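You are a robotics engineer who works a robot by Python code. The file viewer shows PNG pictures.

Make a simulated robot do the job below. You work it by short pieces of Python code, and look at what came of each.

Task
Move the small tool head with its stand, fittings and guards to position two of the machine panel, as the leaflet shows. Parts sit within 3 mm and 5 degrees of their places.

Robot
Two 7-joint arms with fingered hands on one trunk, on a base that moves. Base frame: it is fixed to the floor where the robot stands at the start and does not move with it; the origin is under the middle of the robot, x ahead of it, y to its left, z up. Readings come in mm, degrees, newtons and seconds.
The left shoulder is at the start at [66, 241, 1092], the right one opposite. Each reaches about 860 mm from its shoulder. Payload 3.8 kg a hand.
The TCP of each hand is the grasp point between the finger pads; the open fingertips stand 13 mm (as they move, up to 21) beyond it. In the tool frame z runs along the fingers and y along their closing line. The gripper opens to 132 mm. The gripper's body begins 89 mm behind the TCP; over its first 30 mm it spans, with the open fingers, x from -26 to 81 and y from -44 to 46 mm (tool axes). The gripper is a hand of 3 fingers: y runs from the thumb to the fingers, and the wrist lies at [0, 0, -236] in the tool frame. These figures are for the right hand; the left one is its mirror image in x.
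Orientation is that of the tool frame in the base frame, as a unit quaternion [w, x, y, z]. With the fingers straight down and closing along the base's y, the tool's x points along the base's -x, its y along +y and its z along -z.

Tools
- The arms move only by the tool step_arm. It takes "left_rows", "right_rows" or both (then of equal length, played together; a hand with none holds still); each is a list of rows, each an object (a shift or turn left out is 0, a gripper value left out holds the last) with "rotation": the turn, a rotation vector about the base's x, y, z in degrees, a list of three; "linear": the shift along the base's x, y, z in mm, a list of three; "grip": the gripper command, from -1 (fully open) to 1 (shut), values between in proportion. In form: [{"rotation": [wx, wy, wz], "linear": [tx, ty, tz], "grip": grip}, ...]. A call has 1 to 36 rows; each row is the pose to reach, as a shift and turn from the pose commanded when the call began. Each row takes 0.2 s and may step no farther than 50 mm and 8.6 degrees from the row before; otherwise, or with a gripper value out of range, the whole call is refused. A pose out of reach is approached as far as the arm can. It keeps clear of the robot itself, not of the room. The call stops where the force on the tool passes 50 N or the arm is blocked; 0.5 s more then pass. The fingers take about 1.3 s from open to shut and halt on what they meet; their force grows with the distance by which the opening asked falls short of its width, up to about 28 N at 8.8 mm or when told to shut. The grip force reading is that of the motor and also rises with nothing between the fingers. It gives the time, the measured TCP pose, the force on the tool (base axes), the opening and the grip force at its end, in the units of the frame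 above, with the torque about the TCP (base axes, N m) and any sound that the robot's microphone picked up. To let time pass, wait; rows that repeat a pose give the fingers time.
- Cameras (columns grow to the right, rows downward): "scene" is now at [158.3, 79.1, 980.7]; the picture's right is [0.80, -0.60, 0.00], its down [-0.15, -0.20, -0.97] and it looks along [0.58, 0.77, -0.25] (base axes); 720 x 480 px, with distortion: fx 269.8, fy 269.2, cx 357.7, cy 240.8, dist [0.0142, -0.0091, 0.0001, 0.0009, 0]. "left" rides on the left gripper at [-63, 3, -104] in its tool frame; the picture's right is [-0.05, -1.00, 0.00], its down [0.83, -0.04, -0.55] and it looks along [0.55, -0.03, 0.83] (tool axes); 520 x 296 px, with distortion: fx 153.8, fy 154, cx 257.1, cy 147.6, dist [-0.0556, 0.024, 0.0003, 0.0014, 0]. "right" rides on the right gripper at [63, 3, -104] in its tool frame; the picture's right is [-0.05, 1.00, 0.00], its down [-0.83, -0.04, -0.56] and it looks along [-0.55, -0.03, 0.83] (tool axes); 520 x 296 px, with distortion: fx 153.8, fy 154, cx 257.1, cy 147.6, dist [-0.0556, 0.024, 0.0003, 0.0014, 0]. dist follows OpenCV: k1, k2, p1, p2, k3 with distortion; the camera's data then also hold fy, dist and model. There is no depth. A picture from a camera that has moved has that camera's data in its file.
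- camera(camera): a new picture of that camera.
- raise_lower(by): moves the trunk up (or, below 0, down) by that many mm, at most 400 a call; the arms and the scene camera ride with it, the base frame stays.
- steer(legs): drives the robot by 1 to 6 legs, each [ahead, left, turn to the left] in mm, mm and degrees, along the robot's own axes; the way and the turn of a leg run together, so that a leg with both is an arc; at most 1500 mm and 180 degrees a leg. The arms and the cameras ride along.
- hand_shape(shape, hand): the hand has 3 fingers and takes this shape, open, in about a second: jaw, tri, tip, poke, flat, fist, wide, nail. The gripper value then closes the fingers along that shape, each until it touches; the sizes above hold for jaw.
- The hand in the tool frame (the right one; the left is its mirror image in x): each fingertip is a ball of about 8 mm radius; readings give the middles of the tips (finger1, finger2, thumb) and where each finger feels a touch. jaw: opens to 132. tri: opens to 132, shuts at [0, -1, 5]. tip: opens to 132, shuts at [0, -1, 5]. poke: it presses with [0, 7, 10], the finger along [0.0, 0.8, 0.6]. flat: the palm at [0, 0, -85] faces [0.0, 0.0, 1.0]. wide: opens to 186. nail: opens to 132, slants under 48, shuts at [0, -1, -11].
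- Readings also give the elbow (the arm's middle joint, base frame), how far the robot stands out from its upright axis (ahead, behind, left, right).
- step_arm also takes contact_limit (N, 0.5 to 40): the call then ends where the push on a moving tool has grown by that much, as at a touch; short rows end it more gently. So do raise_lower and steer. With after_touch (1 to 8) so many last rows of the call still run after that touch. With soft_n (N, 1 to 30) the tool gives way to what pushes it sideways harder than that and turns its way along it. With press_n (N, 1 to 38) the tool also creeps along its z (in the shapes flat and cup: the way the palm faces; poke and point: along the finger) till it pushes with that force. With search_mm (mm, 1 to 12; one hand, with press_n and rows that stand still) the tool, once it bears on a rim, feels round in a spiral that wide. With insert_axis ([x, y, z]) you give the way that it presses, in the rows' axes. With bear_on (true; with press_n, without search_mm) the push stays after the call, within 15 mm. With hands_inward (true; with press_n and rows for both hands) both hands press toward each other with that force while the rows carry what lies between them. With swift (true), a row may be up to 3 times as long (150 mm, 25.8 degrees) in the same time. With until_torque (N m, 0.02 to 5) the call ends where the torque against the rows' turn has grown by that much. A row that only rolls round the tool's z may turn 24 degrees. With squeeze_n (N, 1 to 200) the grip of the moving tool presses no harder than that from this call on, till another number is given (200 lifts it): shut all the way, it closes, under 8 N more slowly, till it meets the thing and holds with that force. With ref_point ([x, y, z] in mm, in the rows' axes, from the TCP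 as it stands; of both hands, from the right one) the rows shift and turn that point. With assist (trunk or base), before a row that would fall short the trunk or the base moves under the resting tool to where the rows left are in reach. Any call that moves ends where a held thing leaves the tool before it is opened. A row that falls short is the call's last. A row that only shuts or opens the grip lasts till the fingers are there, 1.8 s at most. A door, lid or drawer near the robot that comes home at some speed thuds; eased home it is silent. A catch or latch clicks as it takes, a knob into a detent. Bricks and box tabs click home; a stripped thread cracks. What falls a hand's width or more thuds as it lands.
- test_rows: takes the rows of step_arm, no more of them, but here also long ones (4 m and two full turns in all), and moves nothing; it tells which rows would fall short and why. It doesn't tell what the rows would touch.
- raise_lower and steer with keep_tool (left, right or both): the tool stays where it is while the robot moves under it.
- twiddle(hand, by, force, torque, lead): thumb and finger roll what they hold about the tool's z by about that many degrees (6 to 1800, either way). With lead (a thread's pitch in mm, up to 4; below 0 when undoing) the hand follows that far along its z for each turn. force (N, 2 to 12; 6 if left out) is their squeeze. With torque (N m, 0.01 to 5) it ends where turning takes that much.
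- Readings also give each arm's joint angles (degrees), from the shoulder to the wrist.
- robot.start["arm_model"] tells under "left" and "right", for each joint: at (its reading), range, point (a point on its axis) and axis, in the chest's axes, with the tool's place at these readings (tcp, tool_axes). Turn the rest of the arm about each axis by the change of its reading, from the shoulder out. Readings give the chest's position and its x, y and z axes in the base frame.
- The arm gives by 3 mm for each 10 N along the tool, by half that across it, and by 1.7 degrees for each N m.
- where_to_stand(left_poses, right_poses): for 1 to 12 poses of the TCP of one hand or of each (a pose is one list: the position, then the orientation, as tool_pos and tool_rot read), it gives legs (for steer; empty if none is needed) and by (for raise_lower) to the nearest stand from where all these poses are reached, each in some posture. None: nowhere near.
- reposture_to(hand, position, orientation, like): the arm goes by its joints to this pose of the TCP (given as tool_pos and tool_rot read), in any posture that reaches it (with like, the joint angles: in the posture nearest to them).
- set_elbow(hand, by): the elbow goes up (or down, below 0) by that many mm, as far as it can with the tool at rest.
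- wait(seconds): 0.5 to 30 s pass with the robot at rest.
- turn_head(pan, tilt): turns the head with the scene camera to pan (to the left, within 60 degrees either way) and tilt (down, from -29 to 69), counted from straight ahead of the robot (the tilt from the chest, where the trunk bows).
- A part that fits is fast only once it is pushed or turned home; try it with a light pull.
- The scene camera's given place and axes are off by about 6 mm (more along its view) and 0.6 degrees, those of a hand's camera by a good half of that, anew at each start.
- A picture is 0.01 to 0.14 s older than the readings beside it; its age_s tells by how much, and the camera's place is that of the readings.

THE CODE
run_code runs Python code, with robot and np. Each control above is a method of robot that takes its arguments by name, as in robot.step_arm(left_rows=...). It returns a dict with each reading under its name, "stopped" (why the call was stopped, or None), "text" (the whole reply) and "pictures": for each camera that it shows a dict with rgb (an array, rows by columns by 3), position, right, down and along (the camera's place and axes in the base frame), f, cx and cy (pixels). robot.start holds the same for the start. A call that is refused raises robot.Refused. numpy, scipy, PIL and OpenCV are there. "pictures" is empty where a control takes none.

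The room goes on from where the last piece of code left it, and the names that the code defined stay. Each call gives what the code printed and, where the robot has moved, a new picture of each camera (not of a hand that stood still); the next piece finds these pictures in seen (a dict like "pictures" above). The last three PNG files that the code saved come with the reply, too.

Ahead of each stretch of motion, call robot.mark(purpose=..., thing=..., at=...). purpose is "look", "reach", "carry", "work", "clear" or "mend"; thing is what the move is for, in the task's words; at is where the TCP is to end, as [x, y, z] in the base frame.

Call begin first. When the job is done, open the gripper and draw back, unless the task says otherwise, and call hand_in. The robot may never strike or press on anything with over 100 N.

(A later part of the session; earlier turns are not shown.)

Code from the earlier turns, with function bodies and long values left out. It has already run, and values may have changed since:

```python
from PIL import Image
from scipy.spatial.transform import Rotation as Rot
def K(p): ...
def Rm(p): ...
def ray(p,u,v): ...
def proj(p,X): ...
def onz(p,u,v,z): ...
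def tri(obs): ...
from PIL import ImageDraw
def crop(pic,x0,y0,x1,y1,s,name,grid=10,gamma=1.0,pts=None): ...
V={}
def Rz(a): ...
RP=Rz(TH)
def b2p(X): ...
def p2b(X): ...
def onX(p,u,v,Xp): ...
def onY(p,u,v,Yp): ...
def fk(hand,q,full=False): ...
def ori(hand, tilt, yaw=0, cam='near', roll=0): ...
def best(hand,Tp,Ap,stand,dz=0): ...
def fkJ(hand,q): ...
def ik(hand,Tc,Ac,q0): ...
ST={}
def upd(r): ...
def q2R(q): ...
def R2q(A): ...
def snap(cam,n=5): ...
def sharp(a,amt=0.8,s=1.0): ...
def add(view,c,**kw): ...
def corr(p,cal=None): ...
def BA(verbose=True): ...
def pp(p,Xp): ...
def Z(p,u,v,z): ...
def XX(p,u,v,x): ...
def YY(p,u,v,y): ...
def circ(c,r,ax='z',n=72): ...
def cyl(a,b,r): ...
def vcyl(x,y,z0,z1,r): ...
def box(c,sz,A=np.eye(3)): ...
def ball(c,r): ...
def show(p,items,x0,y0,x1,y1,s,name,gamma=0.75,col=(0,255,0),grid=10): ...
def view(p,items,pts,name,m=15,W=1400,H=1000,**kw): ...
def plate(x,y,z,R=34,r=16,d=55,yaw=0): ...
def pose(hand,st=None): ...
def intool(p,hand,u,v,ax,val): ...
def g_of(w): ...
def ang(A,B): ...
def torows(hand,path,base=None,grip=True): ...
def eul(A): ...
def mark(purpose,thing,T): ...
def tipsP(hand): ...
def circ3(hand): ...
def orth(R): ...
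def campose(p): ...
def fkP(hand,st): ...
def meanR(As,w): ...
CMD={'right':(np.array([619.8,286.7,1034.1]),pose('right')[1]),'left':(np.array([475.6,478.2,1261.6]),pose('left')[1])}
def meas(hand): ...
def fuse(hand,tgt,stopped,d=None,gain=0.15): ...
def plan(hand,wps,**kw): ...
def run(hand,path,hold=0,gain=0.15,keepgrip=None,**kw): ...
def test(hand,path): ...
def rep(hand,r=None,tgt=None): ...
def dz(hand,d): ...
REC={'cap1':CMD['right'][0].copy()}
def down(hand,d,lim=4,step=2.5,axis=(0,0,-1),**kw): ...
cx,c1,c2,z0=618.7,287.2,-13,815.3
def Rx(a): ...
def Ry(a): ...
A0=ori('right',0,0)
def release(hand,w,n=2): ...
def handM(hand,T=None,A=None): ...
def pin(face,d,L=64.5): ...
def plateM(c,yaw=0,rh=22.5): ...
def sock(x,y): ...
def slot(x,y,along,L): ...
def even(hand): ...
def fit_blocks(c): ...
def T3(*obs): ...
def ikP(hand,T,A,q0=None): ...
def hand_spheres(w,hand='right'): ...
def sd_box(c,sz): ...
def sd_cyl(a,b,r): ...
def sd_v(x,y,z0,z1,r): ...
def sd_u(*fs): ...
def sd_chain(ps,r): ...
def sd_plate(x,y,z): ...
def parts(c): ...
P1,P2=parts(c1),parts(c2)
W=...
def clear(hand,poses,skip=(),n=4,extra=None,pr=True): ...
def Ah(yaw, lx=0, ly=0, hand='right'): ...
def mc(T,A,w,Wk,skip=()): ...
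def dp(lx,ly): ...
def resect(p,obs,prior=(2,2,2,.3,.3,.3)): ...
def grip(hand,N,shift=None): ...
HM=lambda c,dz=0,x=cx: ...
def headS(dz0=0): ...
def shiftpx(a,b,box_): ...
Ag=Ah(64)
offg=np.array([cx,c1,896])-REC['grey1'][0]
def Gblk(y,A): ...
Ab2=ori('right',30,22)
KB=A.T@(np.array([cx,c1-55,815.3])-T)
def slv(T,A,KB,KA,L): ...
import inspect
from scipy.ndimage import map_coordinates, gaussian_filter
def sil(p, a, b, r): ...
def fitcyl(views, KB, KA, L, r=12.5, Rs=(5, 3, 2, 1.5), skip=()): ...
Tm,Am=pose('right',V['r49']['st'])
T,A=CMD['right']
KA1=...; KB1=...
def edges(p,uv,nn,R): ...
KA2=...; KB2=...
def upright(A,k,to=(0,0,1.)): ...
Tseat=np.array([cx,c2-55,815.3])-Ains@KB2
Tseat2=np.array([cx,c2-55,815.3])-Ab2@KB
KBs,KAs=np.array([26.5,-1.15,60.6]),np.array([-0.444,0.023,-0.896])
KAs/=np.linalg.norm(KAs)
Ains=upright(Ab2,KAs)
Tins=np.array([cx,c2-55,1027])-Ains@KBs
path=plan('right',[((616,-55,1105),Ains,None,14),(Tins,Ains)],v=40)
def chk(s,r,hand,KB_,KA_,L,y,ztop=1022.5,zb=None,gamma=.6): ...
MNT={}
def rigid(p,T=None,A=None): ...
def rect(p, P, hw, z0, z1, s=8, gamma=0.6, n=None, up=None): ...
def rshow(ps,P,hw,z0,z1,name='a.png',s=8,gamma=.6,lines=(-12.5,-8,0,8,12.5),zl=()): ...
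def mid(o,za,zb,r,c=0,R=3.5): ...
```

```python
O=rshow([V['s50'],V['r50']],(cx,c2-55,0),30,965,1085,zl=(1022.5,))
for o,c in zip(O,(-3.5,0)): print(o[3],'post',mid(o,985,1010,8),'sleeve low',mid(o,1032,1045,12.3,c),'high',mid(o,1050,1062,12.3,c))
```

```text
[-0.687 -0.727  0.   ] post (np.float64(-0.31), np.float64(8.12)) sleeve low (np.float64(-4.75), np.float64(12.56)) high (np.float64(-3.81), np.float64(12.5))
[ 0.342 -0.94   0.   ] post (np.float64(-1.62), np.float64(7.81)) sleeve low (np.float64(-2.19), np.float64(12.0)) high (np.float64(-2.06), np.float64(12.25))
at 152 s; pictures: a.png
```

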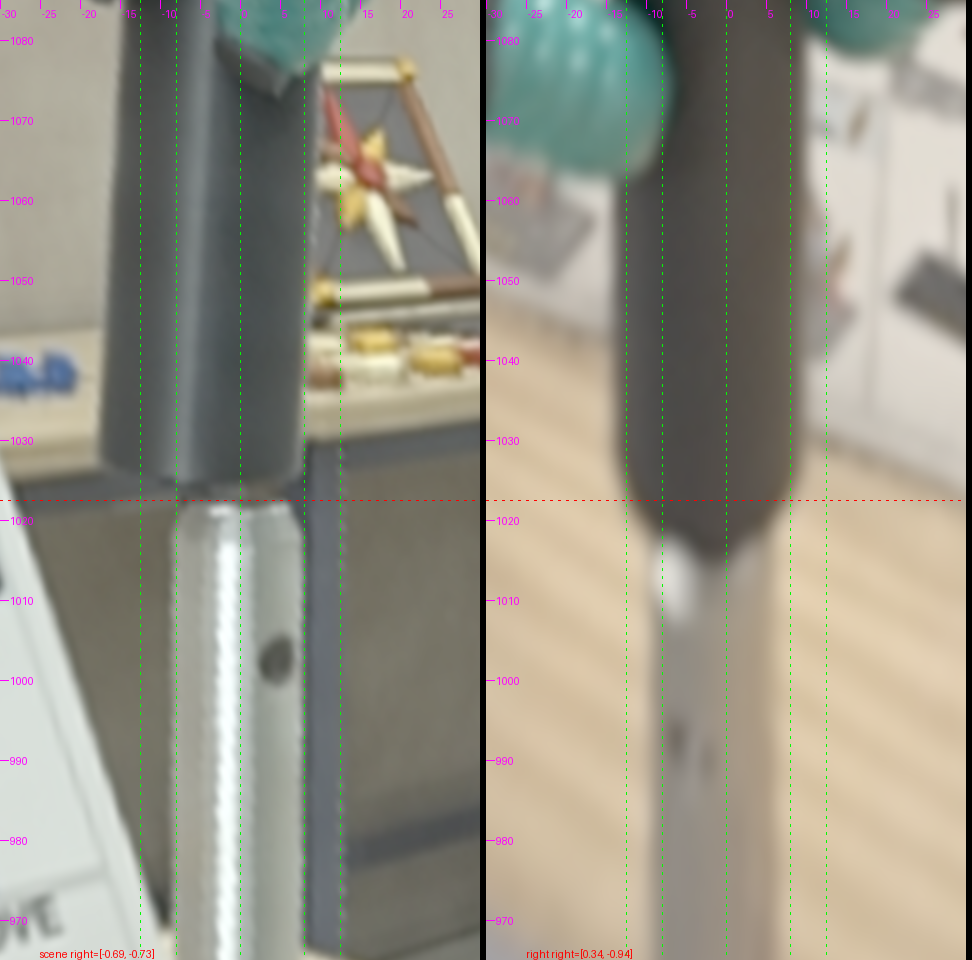

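```python
def sol(O,a,b):
    return np.r_[np.linalg.solve(np.array([O[0][3][:2],O[1][3][:2]]),[a,b]),0]
d=sol(O,-4.9,-.6);ax=sol(O,.054,.007);print(d,ax)
T,A=CMD['right'];T1=T-d
path=[(T-d*.7,A,0),(T1+[0,0,-1.5],A,0)]+[(T1+[0,0,-1.5-3.5*i],A,0) for i in range(1,5)]
mark('carry','black sleeve',Tseat2)
r=run('right',path,contact_limit=3)
```

```text
[4.665 2.334 0.   ] [-0.051 -0.026  0.   ]
t=153.2 right p=[611.2, -71.7, 1079.4] F=[-0.3, 0.5, 0.2] M=[-0.01, 0.02, -0.02] w=18.2 gf=14.8
   q [76.3, 84.5, -47.6, 125.4, 89.7, -76.9, -50.4] tips [[12.3, 13.7, 5.2], [-11.7, 17.6, 4.4], [-0.3, -17.1, 4.4]]
   > right_touch: [[7.6, 11.2, 7.2], [-9.9, 13.7, 4.4], [-2.5, -11.0, 4.8]]
   meas [ 611.027  -71.167 1078.934] dev [-0.399  0.709  1.499] rot [-0.17  -0.048  0.104] cmd [ 611.366  -71.769 1077.66 ]
at 153 s; pictures: scene, right
```

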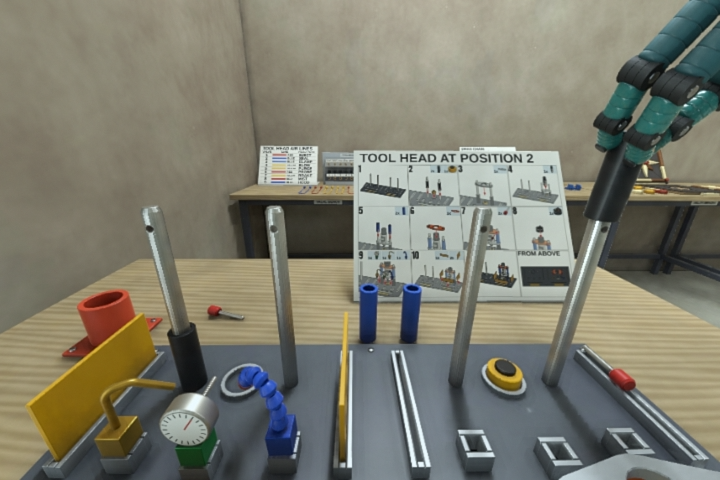

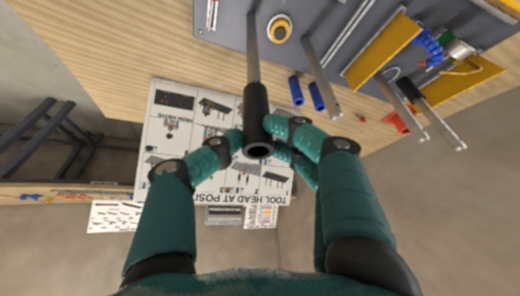

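```python
T,A=CMD['right']
path=plan('right',[((614.7,-70.2,1045),A,None,10),((616,-69.8,960),Ab2,None,10),((616,-69.8,888),Ab2)],v=22,acc=8,vend=5)
print(len(path))
r=run('right',path)
if not r['stopped'] and np.linalg.norm(ST['right_ft_force'])<5:
    r=down('right',12,3,step=3)
V['s51']=snap('scene',4);V['r51']=rigid(snap('right',4))
O=rshow([V['s51'],V['r51']],(cx,c2-55,0),35,790,910,zl=(815.3,890),s=7)
```

```text
11
t=155.9 right p=[616.6, -70.1, 888.0] F=[-2.4, -1.9, 0.4] M=[-0.07, 0.1, 0.0] w=18.6 gf=14.8
   q [54.9, 76.9, -59.9, 127.1, 54.5, -58.4, -41.4] tips [[12.3, 13.7, 5.2], [-12.0, 17.5, 4.5], [-0.3, -17.1, 4.4]]
   > right_touch: [[7.1, 10.8, 9.6], [-10.6, 12.1, 3.8], [-2.4, -12.0, 5.0]]
   meas [616.141 -68.972 887.214] dev [ 0.141  0.828 -0.786] rot [0.183 0.129 0.076] cmd [616.021 -69.676 887.882]
t=157.2 right p=[616.4, -71.9, 881.9] F=[-1.4, -2.6, 0.9] M=[-0.02, 0.08, 0.01] w=18.6 gf=15.1
   q [54.3, 76.5, -60.2, 126.7, 53.5, -58.1, -41.3] tips [[12.3, 13.7, 5.2], [-12.0, 17.5, 4.5], [-0.3, -17.1, 4.4]]
   STOPPED: stopped in row 4 (right hand): the force on the tool changed by as much as was asked; the commanded pose now lies on the row's line, as far along as the tool got
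   > right_touch: [[6.7, 11.1, 8.1], [-10.3, 12.0, 4.1], [-1.9, -10.8, 5.1]]
   > stopped in row 4 (right hand): the force on the tool changed by as much as was asked; the commanded pose now lies on the row's line, as far along as the tool got
   meas [615.47  -70.674 880.911] dev [-0.551 -0.998  5.029] rot [0.113 0.143 0.007] cmd [615.801 -70.075 880.911]
at 157 s; pictures: scene, right, a.png
```

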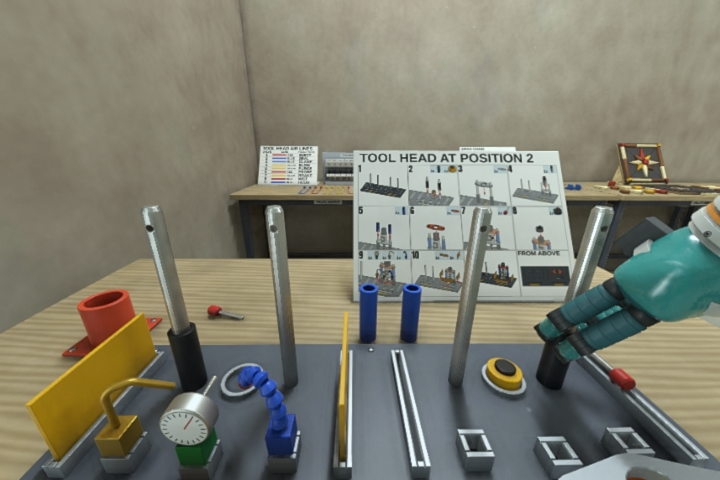

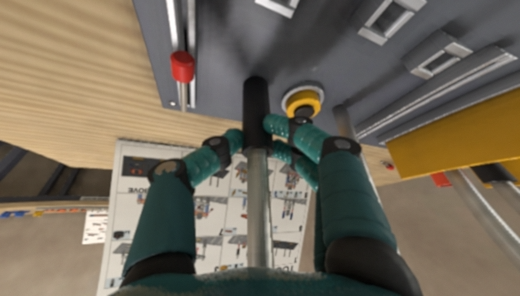

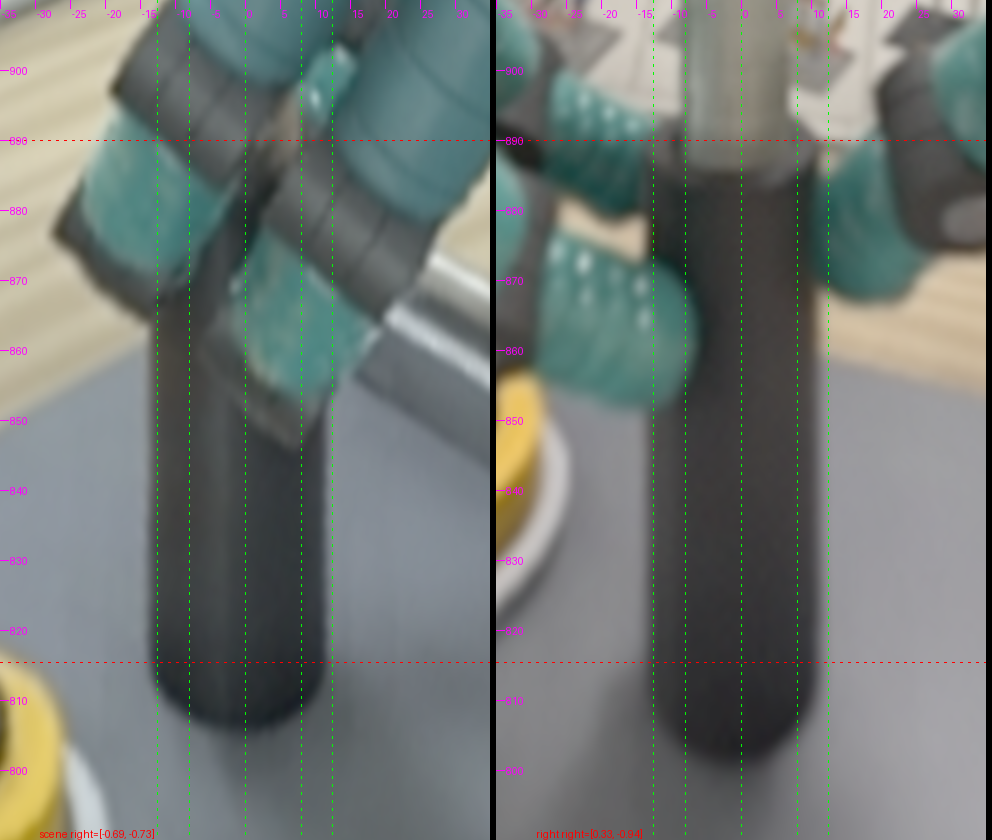

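```python
REC['blkR2']=CMD['right']
W['blackR']=P2['blackR']
T,A=CMD['right'];AbL=ori('right',30,20);GL=Gblk(c1+55,AbL)+[0,0,-1.2]
pre=GL-42*AbL[:,2]
wps=[(T-52*A[:,2]+[-8,0,0],A,38,25),((560,-20,955),None,38,40),((560,300,955),AbL,38,40),(pre+[-4,0,0],AbL,38,10),(GL-22*AbL[:,2],AbL,38)]
path=plan('right',wps,w0=38,v=45)
print(GL,len(path))
for i in range(0,len(path),3): clear('right',path[i:i+3])
test('right',path)
test('right',path+plan('right',[(GL,AbL,38,0),(GL+[0,0,220],AbL)],start=path[-1][:2],w0=38))
q,e,mg,ps=ikP('right',GL+[0,0,220],AbL);print(q,e,mg,ps)
```

```text
[616.834 340.457 881.37 ] 16
  clear: blackR 6.5 (finger0), post2R 10.7 (box), puck 37.0 (nail), pinR 44.9 (thumb0)
  clear: post2R 20.0 (thumb0), post2L 39.5 (thumb0), blackR 42.7 (nail), plates 81.0 (finger0)
  clear: post2L 31.6 (thumb0), guardR 47.0 (nail), hose 49.0 (nail), post1R 49.5 (finger0)
  clear: post1R 31.3 (thumb0), hose 33.8 (nail), brass 38.0 (nail), post1L 39.3 (finger0)
  clear: post1L 10.8 (finger0), blackL 14.5 (finger0), brass 20.5 (finger0), guardL 29.1 (finger0)
  clear: post1L 10.0 (finger0), blackL 10.1 (finger0), guardL 25.9 (finger0), brass 26.3 (finger1)
16 rows: every row is in reach
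27 rows: every row is in reach
[117.793  16.735 -74.873  85.599  79.471 -80.472 -13.827] 7.087976731285398e-14 34.52825623993236 [array([ 174.714,  -12.713, 1178.444]), array([ 196.249,  -73.042, 1204.223]), array([ 286.974,  -59.578, 1234.66 ]), array([ 495.062,    1.144, 1304.19 ]), array([ 517.506,   98.073, 1311.174]), array([ 505.84 ,  300.078, 1306.049]), array([ 531.665,  309.476, 1258.43 ])]
at 157 s; pictures: scene
```

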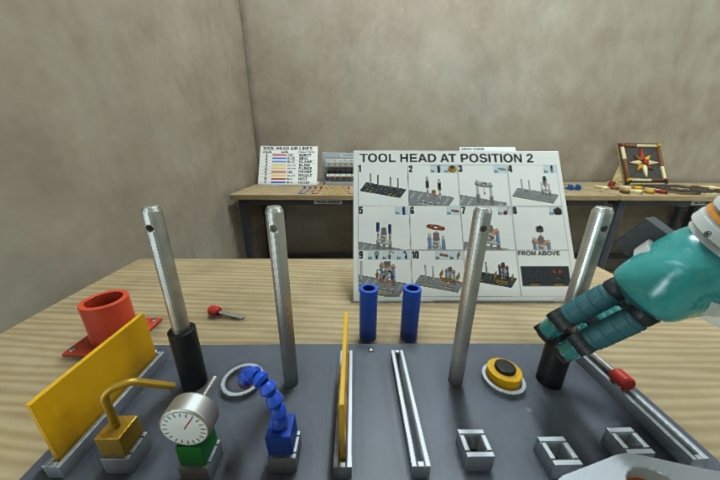

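```python
mark('clear','black sleeve',path[2][0])
release('right',38)
mark('reach','black sleeve',GL)
r=run('right',path,hold=0)
V['s52']=snap('scene',4);V['r52']=rigid(snap('right',6))
it=vcyl(cx,c1+55,815.3,890,12.5)+vcyl(cx,c1+55,890,1022.5,8)+handM('right')
u,v=pp(V['s52'],[cx,c1+55,885])[0].astype(int);show(V['s52'],it,u-60,v-80,u+80,v+70,6,'a.png',gamma=.6)
u,v=pp(V['r52'],[cx,c1+55,885])[0].astype(int);show(V['r52'],it,u-70,max(v-70,0),u+70,v+60,6,'b.png',gamma=.6)
```

```text
t=158.3 right p=[618.2, -69.3, 882.4] F=[-0.3, -0.1, 0.6] M=[0.04, 0.01, 0.0] w=39.3 gf=0.1
   q [54.3, 76.3, -60.2, 126.5, 53.4, -58.0, -41.3] tips [[12.9, 28.0, 5.0], [-11.6, 25.9, 5.3], [0.3, -29.0, 3.8]]
   > right_mean force: [-0.75, -1.7, 0.7]
t=161.8 right p=[607.7, 338.2, 902.3] F=[-0.3, 0.3, 0.0] M=[-0.02, 0.02, 0.02] w=38.8 gf=0.0
   q [83.7, 6.9, -71.7, 89.0, 43.7, -85.6, -13.7] tips [[12.2, 26.7, 5.7], [-12.1, 26.4, 5.0], [-0.1, -28.4, 4.1]]
   meas [607.815 337.674 900.865] dev [1.318 0.98  0.442] rot [ 0.064 -0.047  0.106] cmd [606.695 336.841 900.489]
at 162 s; pictures: scene, right, a.png, b.png
```

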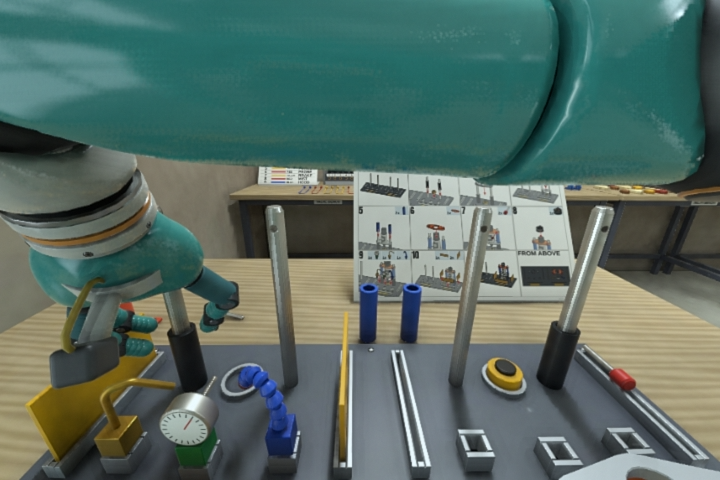

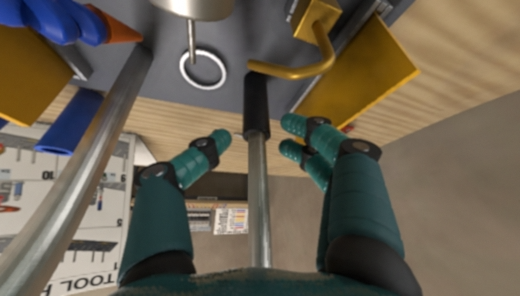

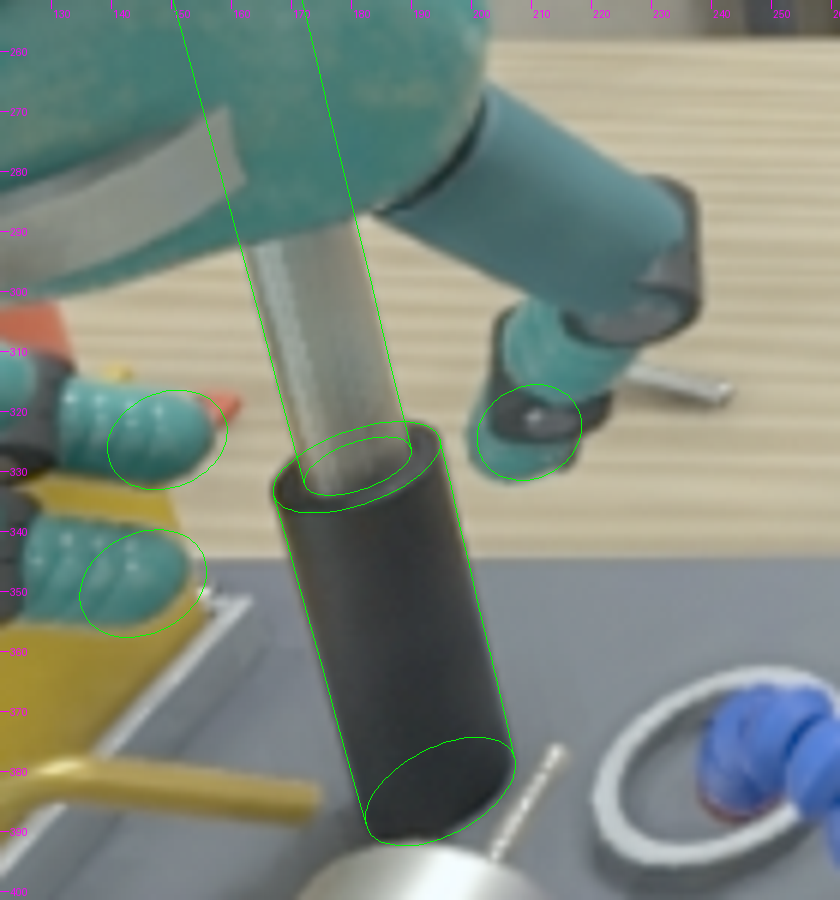

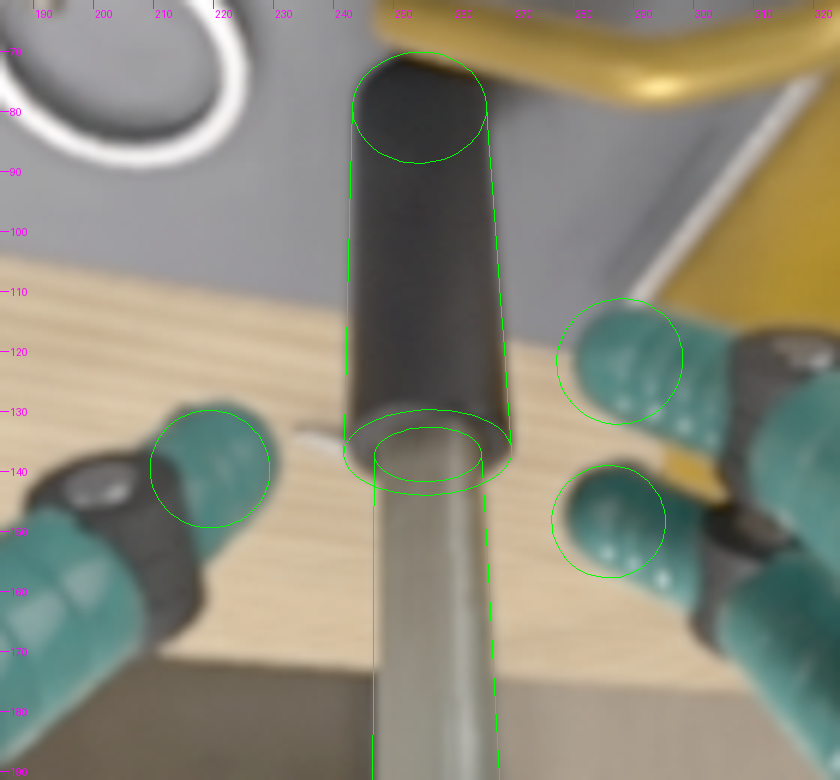

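```python
G=GL+[0.8,0,0]
r=run('right',plan('right',[(G,AbL,38)],v=14))
r=grip('right',15)
V['r53']=rigid(snap('right',4))
u,v=255,120;show(V['r53'],it,u-70,max(v-70,0),u+70,v+60,6,'b.png',gamma=.6)
```

```text
t=162.7 right p=[619.2, 339.4, 882.0] F=[0.7, 0.6, -0.6] M=[-0.02, 0.01, -0.02] w=38.8 gf=0.2
   q [82.5, 5.8, -72.9, 84.8, 42.5, -82.3, -15.3] tips [[12.2, 26.7, 5.7], [-12.1, 26.4, 5.0], [-0.1, -28.4, 4.1]]
   meas [618.908 340.268 881.57 ] dev [ 1.274 -0.188  0.2  ] rot [ 0.077 -0.029  0.156] cmd [617.825 340.428 881.4  ]
t=164.5 right p=[619.3, 339.3, 881.9] F=[1.2, -0.7, 0.3] M=[0.01, 0.03, 0.02] w=19.6 gf=15.1
   q [82.5, 5.8, -73.0, 84.9, 42.5, -82.3, -15.3] tips [[11.8, 17.5, 5.1], [-11.9, 17.1, 5.2], [0.5, -17.2, 2.6]]
   > right_mean force: [0.33, -0.24, 0.04]
   > right_touch: [[9.0, 11.9, 5.3], [-8.1, 11.8, 3.2], [-0.2, -10.3, 4.5]]
at 165 s; pictures: scene, right, b.png
```

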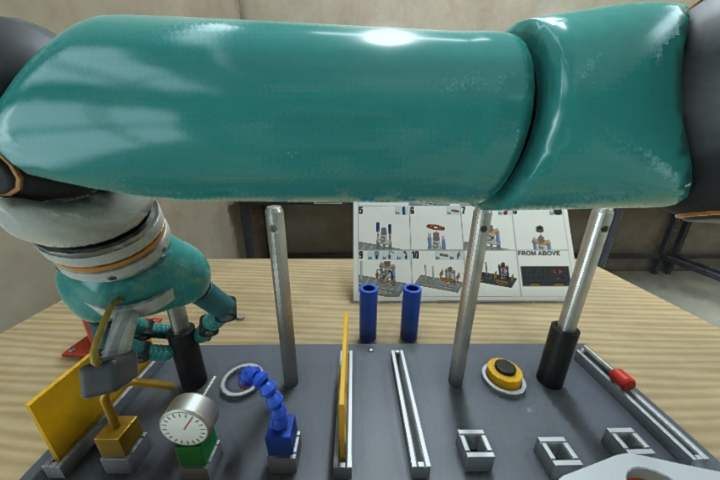

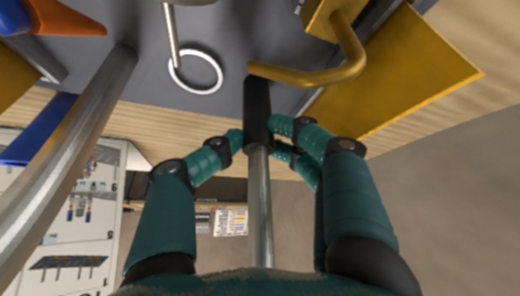

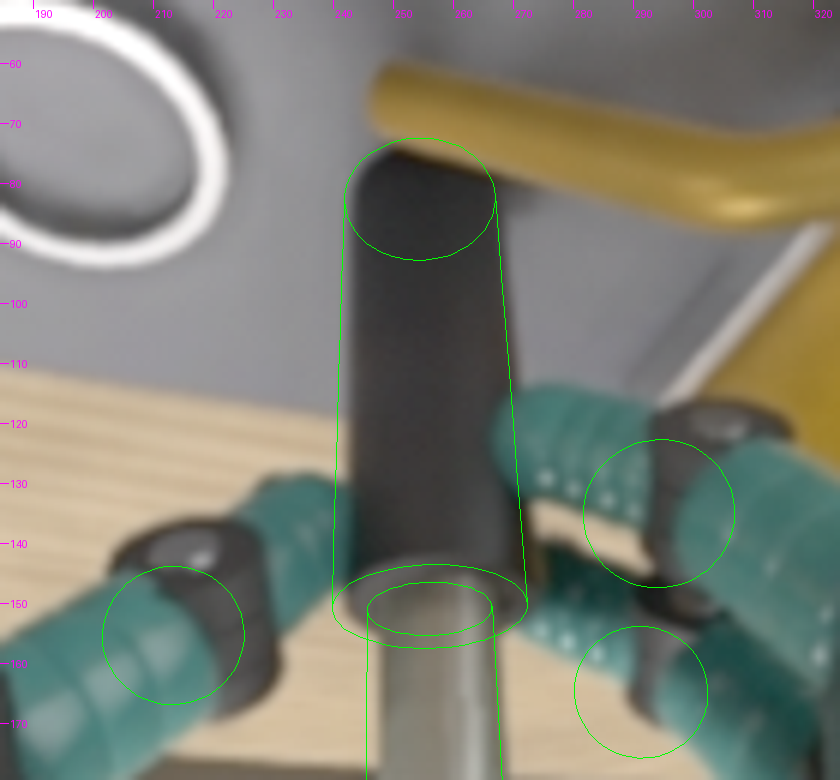

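```python
T,A=CMD['right'];KB3=A.T@(np.array([cx,c1+55,815.3])-T);KA3=A.T@np.array([0,0,1.]);print(KB3)
W.pop('blackL')
Ab3=Rz(np.radians(-5))@A
Tins=np.array([cx,c2+55,1028])-Ab3@KB3
path=plan('right',[(T+[0,0,228],A,None,14),(Tins+[0,14,12],Ab3,None,14),(Tins,Ab3)],v=36,acc=10)
print(len(path),[np.round(T_+A_@KB3,0).tolist() for T_,A_,w in path])
```

```text
[31.821  1.354 57.955]
21 [[619.0, 342.0, 822.0], [619.0, 342.0, 839.0], [619.0, 342.0, 865.0], [619.0, 342.0, 899.0], [619.0, 342.0, 935.0], [619.0, 342.0, 970.0], [619.0, 342.0, 1000.0], [619.0, 342.0, 1024.0], [619.0, 340.0, 1038.0], [619.0, 331.0, 1043.0], [619.0, 307.0, 1043.0], [619.0, 274.0, 1043.0], [619.0, 238.0, 1042.0], [619.0, 203.0, 1042.0], [619.0, 168.0, 1041.0], [619.0, 132.0, 1041.0], [619.0, 100.0, 1041.0], [619.0, 74.0, 1040.0], [619.0, 57.0, 1038.0], [619.0, 46.0, 1031.0], [619.0, 42.0, 1028.0]]
at 165 s; pictures: none, as the robot has not moved
```

```python
mark('carry','black sleeve',Tins)
r=run('right',path,hold=1)
V['s54']=snap('scene',6);V['r54']=rigid(snap('right',6))
O=rshow([V['s54'],V['r54']],(cx,c2+55,0),30,965,1085,zl=(1022.5,))
for o,c in zip(O,(0,0)): print(o[3],'post',mid(o,985,1010,8),'sleeve low',mid(o,1032,1045,12.3,c,5),'high',mid(o,1050,1062,12.3,c,5))
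```

```text
t=169.0 right p=[619.0, 39.8, 1094.2] F=[0.7, 0.1, -0.5] M=[0.0, 0.01, -0.03] w=19.3 gf=14.4
   q [83.4, 59.5, -46.4, 125.9, 74.9, -94.9, -24.7] tips [[12.6, 17.1, 3.8], [-11.9, 17.1, 5.2], [0.2, -15.7, 3.2]]
   > right_touch: [[9.1, 12.5, 6.3], [-8.3, 13.2, 2.5], [0.2, -10.1, 3.6]]
   meas [ 618.439   40.091 1093.006] dev [ 0.765 -0.22  -1.094] rot [-0.026 -0.295  0.066] cmd [ 617.789   40.278 1093.936]
[-0.437 -0.899  0.   ] post (np.float64(1.25), np.float64(9.19)) sleeve low (np.float64(-2.19), np.float64(12.62)) high (np.float64(-1.62), np.float64(12.69))
[ 0.221 -0.975  0.   ] post (np.float64(-1.31), np.float64(8.12)) sleeve low (np.float64(-1.19), np.float64(12.12)) high (np.float64(-1.44), np.float64(12.25))
at 169 s; pictures: scene, right, a.png
```

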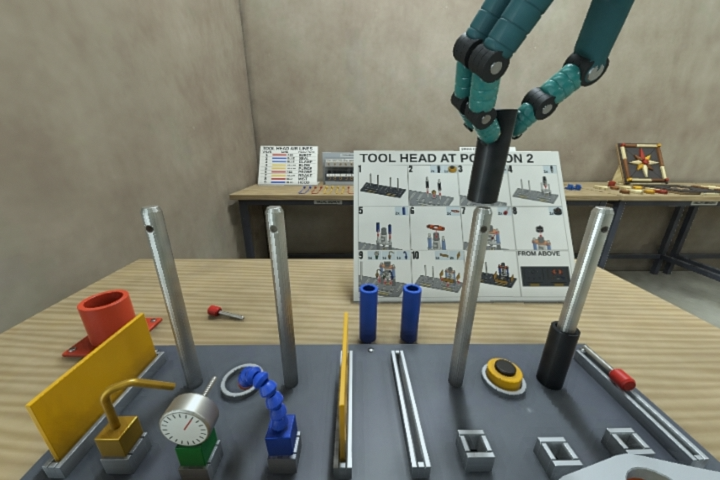

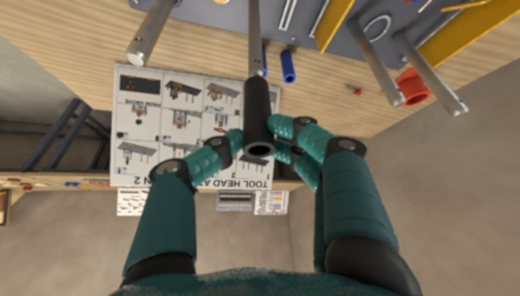

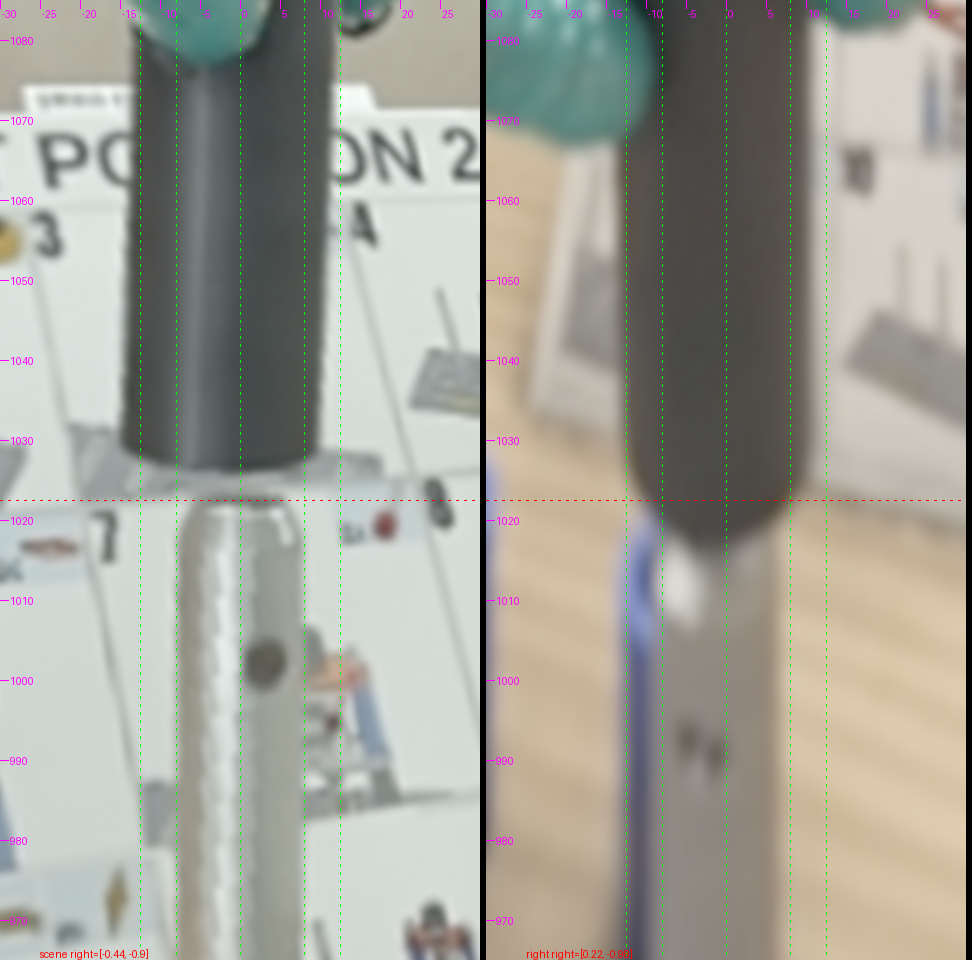

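```python
d=sol(O,-2.65,.15);ax=sol(O,.033,-.012);print(d,ax)
def enter(hand,d,gap,depth=11,lim=3):
    T,A=CMD[hand];T1=T-d;n=int(np.ceil((gap+depth-1.5)/3.5))
    path=[(T-d*.7,A,0),(T1+[0,0,-1.5],A,0)]+[(T1+[0,0,-1.5-(gap+depth-1.5)*i/n],A,0) for i in range(1,n+1)]
    return run(hand,path,contact_limit=lim)
mark('carry','black sleeve',Tins+[0,0,815.3-1028])
r=enter('right',d,5)
if not r['stopped']:
    T,A=CMD['right'];xy=T[:2]-ax[:2]*62;print(xy)
    xy=(xy+Tins[:2])/2
    r=run('right',plan('right',[((*xy,1045),A,None,10),((*xy,888),A)],v=22,acc=8,vend=5))
    if not r['stopped'] and np.linalg.norm(ST['right_ft_force'])<5: r=down('right',12,3,step=3)
V['s55']=snap('scene',4);V['r55']=rigid(snap('right',4))
O=rshow([V['s55'],V['r55']],(cx,c2+55,0),35,790,910,zl=(815.3,890),s=7)
```

```text
[4.348 0.832 0.   ] [-0.069 -0.003  0.   ]
t=170.9 right p=[613.8, 38.8, 1079.6] F=[0.6, -1.0, -0.9] M=[-0.02, -0.0, -0.03] w=19.3 gf=15.2
   q [81.6, 59.6, -47.3, 127.8, 73.0, -94.1, -23.5] tips [[12.6, 17.1, 3.8], [-11.9, 17.6, 3.3], [0.4, -16.4, 4.3]]
   > right_touch: [[9.9, 12.3, 6.6], [-8.8, 12.4, 2.7], [0.2, -10.0, 3.5]]
   meas [ 613.206   39.322 1077.725] dev [-0.234 -0.124 -0.211] rot [-0.111 -0.303  0.036] cmd [ 613.405   39.427 1077.904]
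[617.666  39.631]
t=173.5 right p=[618.1, 38.7, 888.9] F=[2.7, 0.2, 1.4] M=[-0.0, 0.07, -0.02] w=20.1 gf=14.7
   q [62.3, 54.8, -62.8, 126.3, 43.9, -79.7, -21.8] tips [[12.2, 16.0, 3.5], [-11.9, 17.6, 3.3], [0.4, -16.4, 4.3]]
   > right_touch: [[9.2, 11.0, 6.3], [-9.1, 13.5, 3.5], [-0.1, -10.5, 3.8]]
   meas [617.654  39.669 888.163] dev [-0.016 -0.302  0.163] rot [ 0.027 -0.103 -0.   ] cmd [617.667  39.926 888.024]
t=174.8 right p=[617.2, 39.0, 876.8] F=[-0.5, -0.8, 0.4] M=[-0.02, 0.08, 0.01] w=19.2 gf=15.3
   q [61.3, 54.2, -63.7, 125.4, 42.3, -78.7, -21.9] tips [[12.0, 16.6, 3.9], [-12.0, 16.6, 5.3], [0.4, -16.4, 4.3]]
   > right_touch: [[8.8, 12.9, 6.4], [-9.4, 13.6, 3.0], [-0.4, -9.8, 4.1]]
   meas [618.171  39.959 876.062] dev [0.504 0.033 0.038] rot [-0.031  0.042  0.004] cmd [617.743  39.931 876.03 ]
at 175 s; pictures: scene, right, a.png
```

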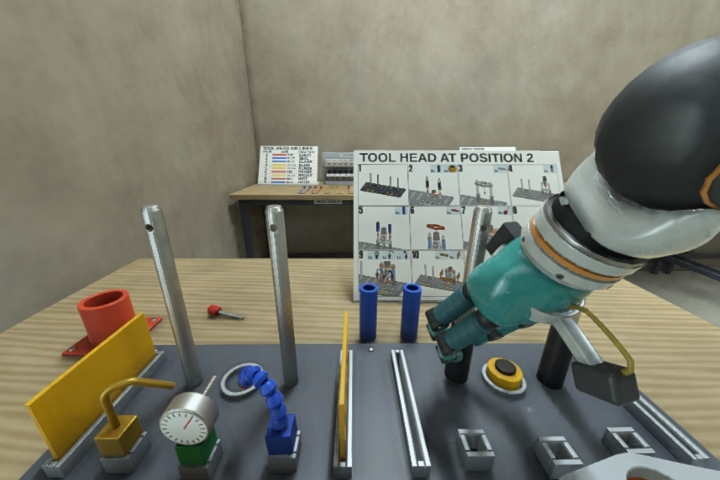

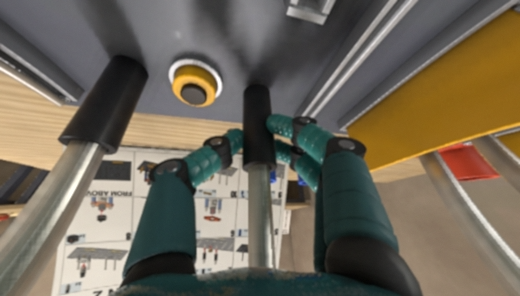

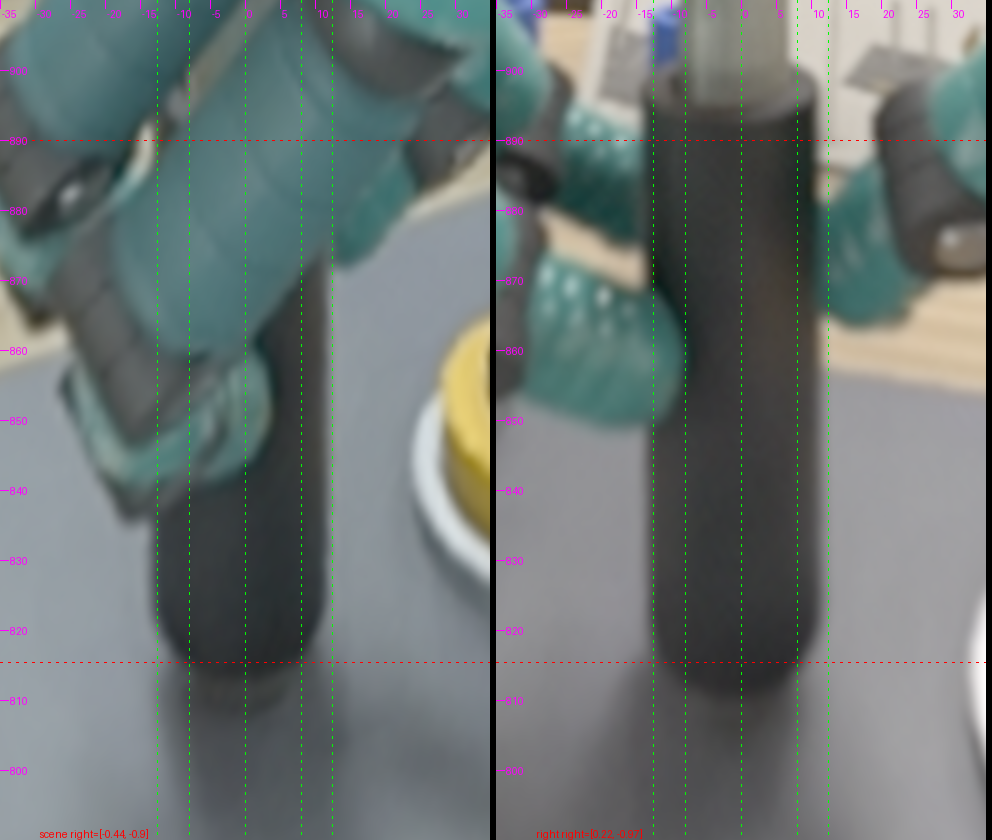

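```python
T,A=CMD['right'];clear('right',[(T+[0,0,-z],A,w) for z in(0,5,11) for w in (19,38)])
r=down('right',12,3,step=3)
V['s56']=snap('scene',4);V['r56']=rigid(snap('right',4))
O=rshow([V['s56'],V['r56']],(cx,c2+55,0),35,790,910,zl=(815.3,890),s=7)
```

```text
clear: post2L 2.3 (finger0), puck 17.4 (nail), panel 29.9 (nail), blackR 30.6 (thumb1)
t=176.3 right p=[618.9, 40.2, 869.1] F=[0.1, -0.3, 0.1] M=[-0.02, 0.03, -0.02] w=19.1 gf=14.9
   q [60.4, 53.8, -64.3, 124.7, 41.0, -78.0, -22.0] tips [[12.0, 16.6, 3.9], [-12.0, 16.6, 5.3], [0.4, -16.4, 4.3]]
   STOPPED: stopped in row 4 (right hand): the force on the tool changed by as much as was asked; the commanded pose now lies on the row's line, as far along as the tool got
   > right_touch: [[9.1, 12.2, 6.1], [-9.3, 13.1, 3.9], [0.0, -10.1, 4.0]]
   > stopped in row 4 (right hand): the force on the tool changed by as much as was asked; the commanded pose now lies on the row's line, as far along as the tool got
   meas [618.587  40.537 867.817] dev [0.844 0.607 3.787] rot [ 0.072 -0.086  0.034] cmd [618.081  40.173 867.817]
at 176 s; pictures: scene, right, a.png
```

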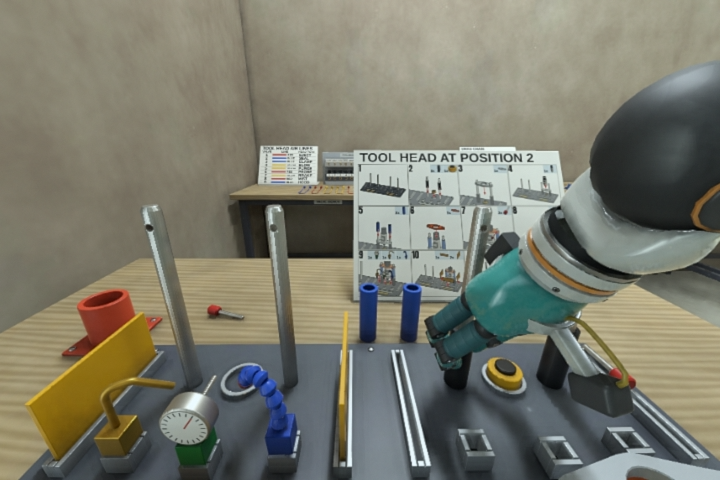

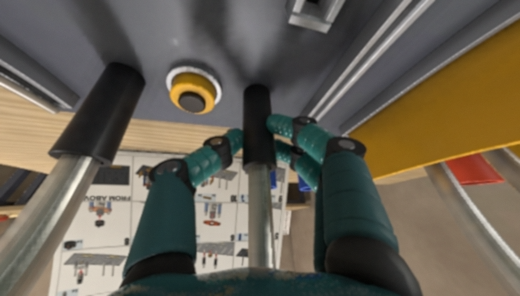

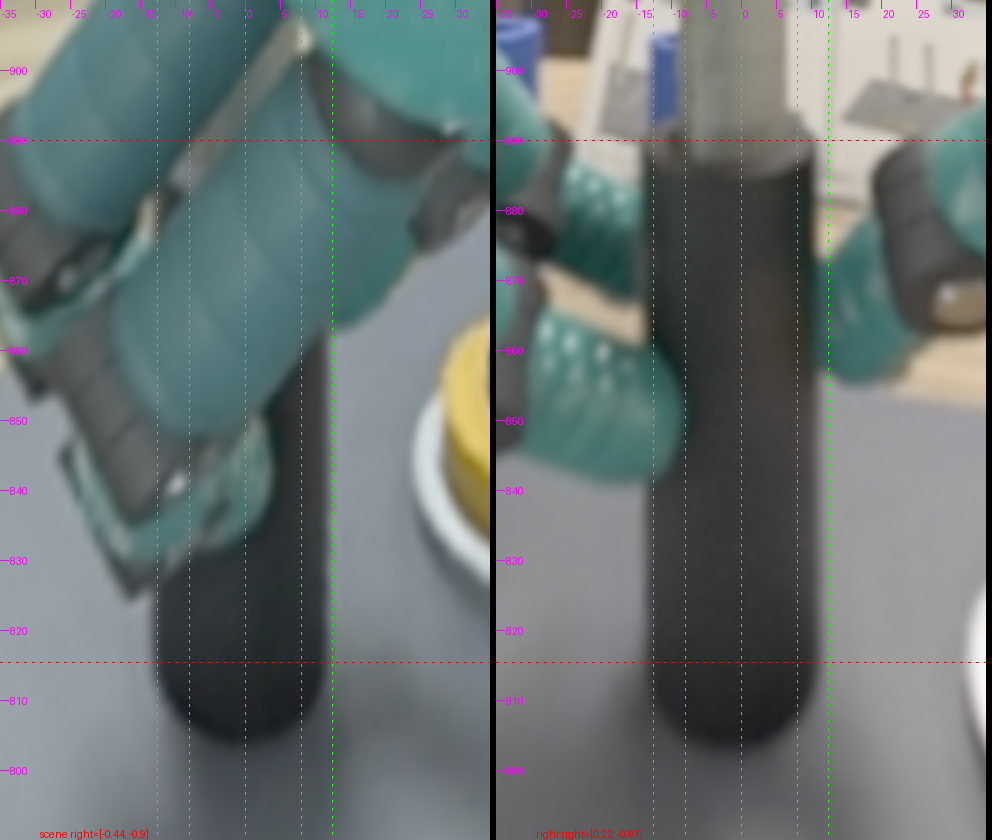

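```python
W['blackL']=P2['blackL']
for k,v in REC.items():
    try: print(k,v[0],np.degrees(Rot.from_matrix(v[1]@A0.T).as_rotvec()))
    except Exception as e: print(k,v)
print(offg,np.degrees(Rot.from_matrix(Ag@A0.T).as_rotvec()),A0)
print(list(V.keys())[-45:]); print(P2.keys())
T,A=CMD['right'];Tg,Agp=REC['grey_park']
wps=[(T-50*A[:,2]+[-10,0,0],A,38,25),((520,-20,935),Ah(50,10),60,40),(Tg+[0,0,45],Agp,75,15),(Tg+[0,0,24],Agp,75)]
path=plan('right',wps,w0=38,v=40)
for i in range(0,len(path),2): clear('right',path[i:i+2])
test('right',path)
```

```text
cap1 [ 619.8  286.7 1034.1]
cap_park [ 467.644 -355.259  813.393] [-0.048 -0.014 45.005]
pinR1 [ 590.635  229.441 1006.297] [34.997 -3.374  1.117]
pinR_park [ 601.794 -132.711  842.146] [11.072 -0.133 -0.064]
pinL1 [ 587.725  342.103 1008.386] [-3.028 -3.488 -0.055]
or1 [619.205 287.355 997.379] [ 0.056  0.073 90.005]
or_park [484.771 -47.168 839.443] [ 0.031 -0.042 90.013]
bR1 [620.363 232.604 981.38 ] [-0.003 -0.031 90.016]
bR_park [716.44   77.901 878.063] [-0.048 -0.063 90.033]
bL1 [620.002 342.014 981.133] [-0.009 -0.033 90.005]
bL_park [715.962 138.485 880.65 ] [ 0.011 -0.062 90.013]
head1 [ 621.004  287.248 1009.73 ] [ 0.012  0.002 90.017]
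grey1 [619.191 287.278 900.55 ] [ 0.036  0.016 63.991]
grey_park [484.571 -47.701 851.741] [-0.149  0.127 63.957]
kR1 [616.437 231.22  881.362] [  0.795 -29.978   2.912]
blkR2 [615.801 -70.075 880.911] [  5.847 -29.565  21.483]
[-0.491 -0.078 -4.55 ] [ 0.  0. 64.] [[-1.  0.  0.]
 [ 0.  1.  0.]
 [ 0.  0. -1.]]
['r32', 's33', 'r33', 's34', 'r34', 's35', 'l36', 's36', 'l37', 's37', 'l38', 's38', 'l39', 's39', 'l40', 's41', 'r41', 's42', 'r42', 'l42', 's43', 'r43', 'r44', 'r45', 's46', 'r46', 's47', 'r47', 's48', 'r48', 's49', 'r49', 's50', 'r50', 's51', 'r51', 's52', 'r52', 'r53', 's54', 'r54', 's55', 'r55', 's56', 'r56']
dict_keys(['brass', 'gauge', 'hose', 'guardL', 'guardR', 'guardF', 'blackL', 'blackR', 'grey', 'head', 'blueL', 'blueR', 'orange', 'pinL', 'pinR', 'cap'])
  clear: blackL 6.2 (finger0), post2L 8.5 (box), puck 24.8 (nail), post2R 33.9 (thumb1)
  clear: post2L 20.4 (finger0), blackL 23.5 (finger0), post2R 38.1 (thumb1), blackR 54.1 (thumb0)
  clear: post2R 36.1 (thumb1), post2L 45.8 (finger0), blackL 49.3 (finger0), blackR 53.0 (nail)
  clear: post2R 37.0 (thumb1), blackR 54.6 (nail), plates 55.8 (nail), post2L 67.9 (box)
  clear: post2R 43.3 (thumb1), plates 45.3 (nail), blackR 59.6 (nail), sock2 67.4 (nail)
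  clear: plates 30.3 (nail), sock2 47.2 (nail), post2R 58.5 (thumb1), slots2 59.0 (nail)
  clear: plates 12.9 (finger0), sock2 27.0 (nail), slots2 42.3 (finger0), panel 44.9 (nail)
14 rows: every row is in reach
at 176 s; pictures: scene
```

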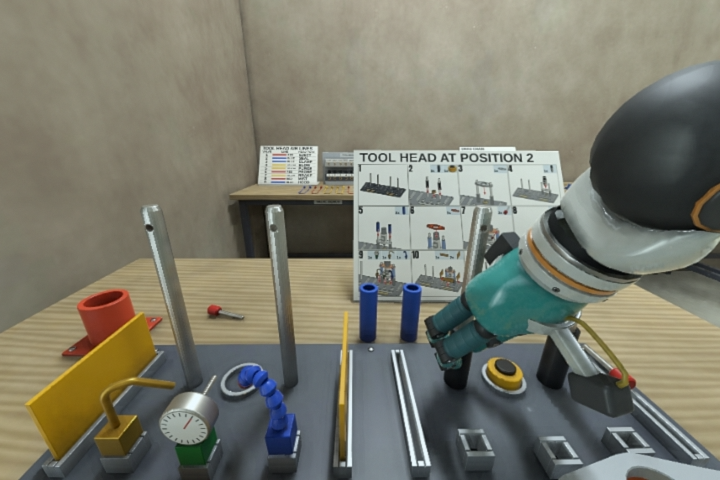

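```python
mark('clear','black sleeve',path[2][0])
release('right',38)
mark('reach','grey plate',Tg)
r=run('right',path)
V['r57']=rigid(snap('right',6))
cg=Tg+offg;print(cg)
show(V['r57'],plateM(cg,0,20),160,40,360,200,6,'a.png',gamma=.8)
```

```text
t=177.6 right p=[619.1, 40.6, 868.8] F=[0.4, -0.5, -0.4] M=[-0.02, -0.0, 0.02] w=37.9 gf=0.0
   q [60.4, 53.8, -64.3, 124.8, 40.8, -78.0, -21.9] tips [[11.6, 27.1, 4.5], [-11.8, 27.5, 5.1], [0.4, -27.9, 4.9]]
   > right_mean force: [-0.33, 0.04, 0.49]
t=180.7 right p=[483.7, -47.9, 876.3] F=[-0.0, -0.1, 0.4] M=[-0.04, -0.01, 0.02] w=73.9 gf=0.0
   q [65.1, 69.3, -66.5, 133.5, 76.9, -84.4, -76.0] tips [[11.7, 45.5, 5.0], [-11.9, 45.4, 4.3], [-0.7, -45.9, 4.4]]
   meas [483.157 -47.484 875.014] dev [-1.414  0.218 -0.727] rot [-0.094 -0.026 -0.067] cmd [484.359 -47.669 875.632]
[484.08  -47.779 847.191]
at 181 s; pictures: scene, right, a.png
```

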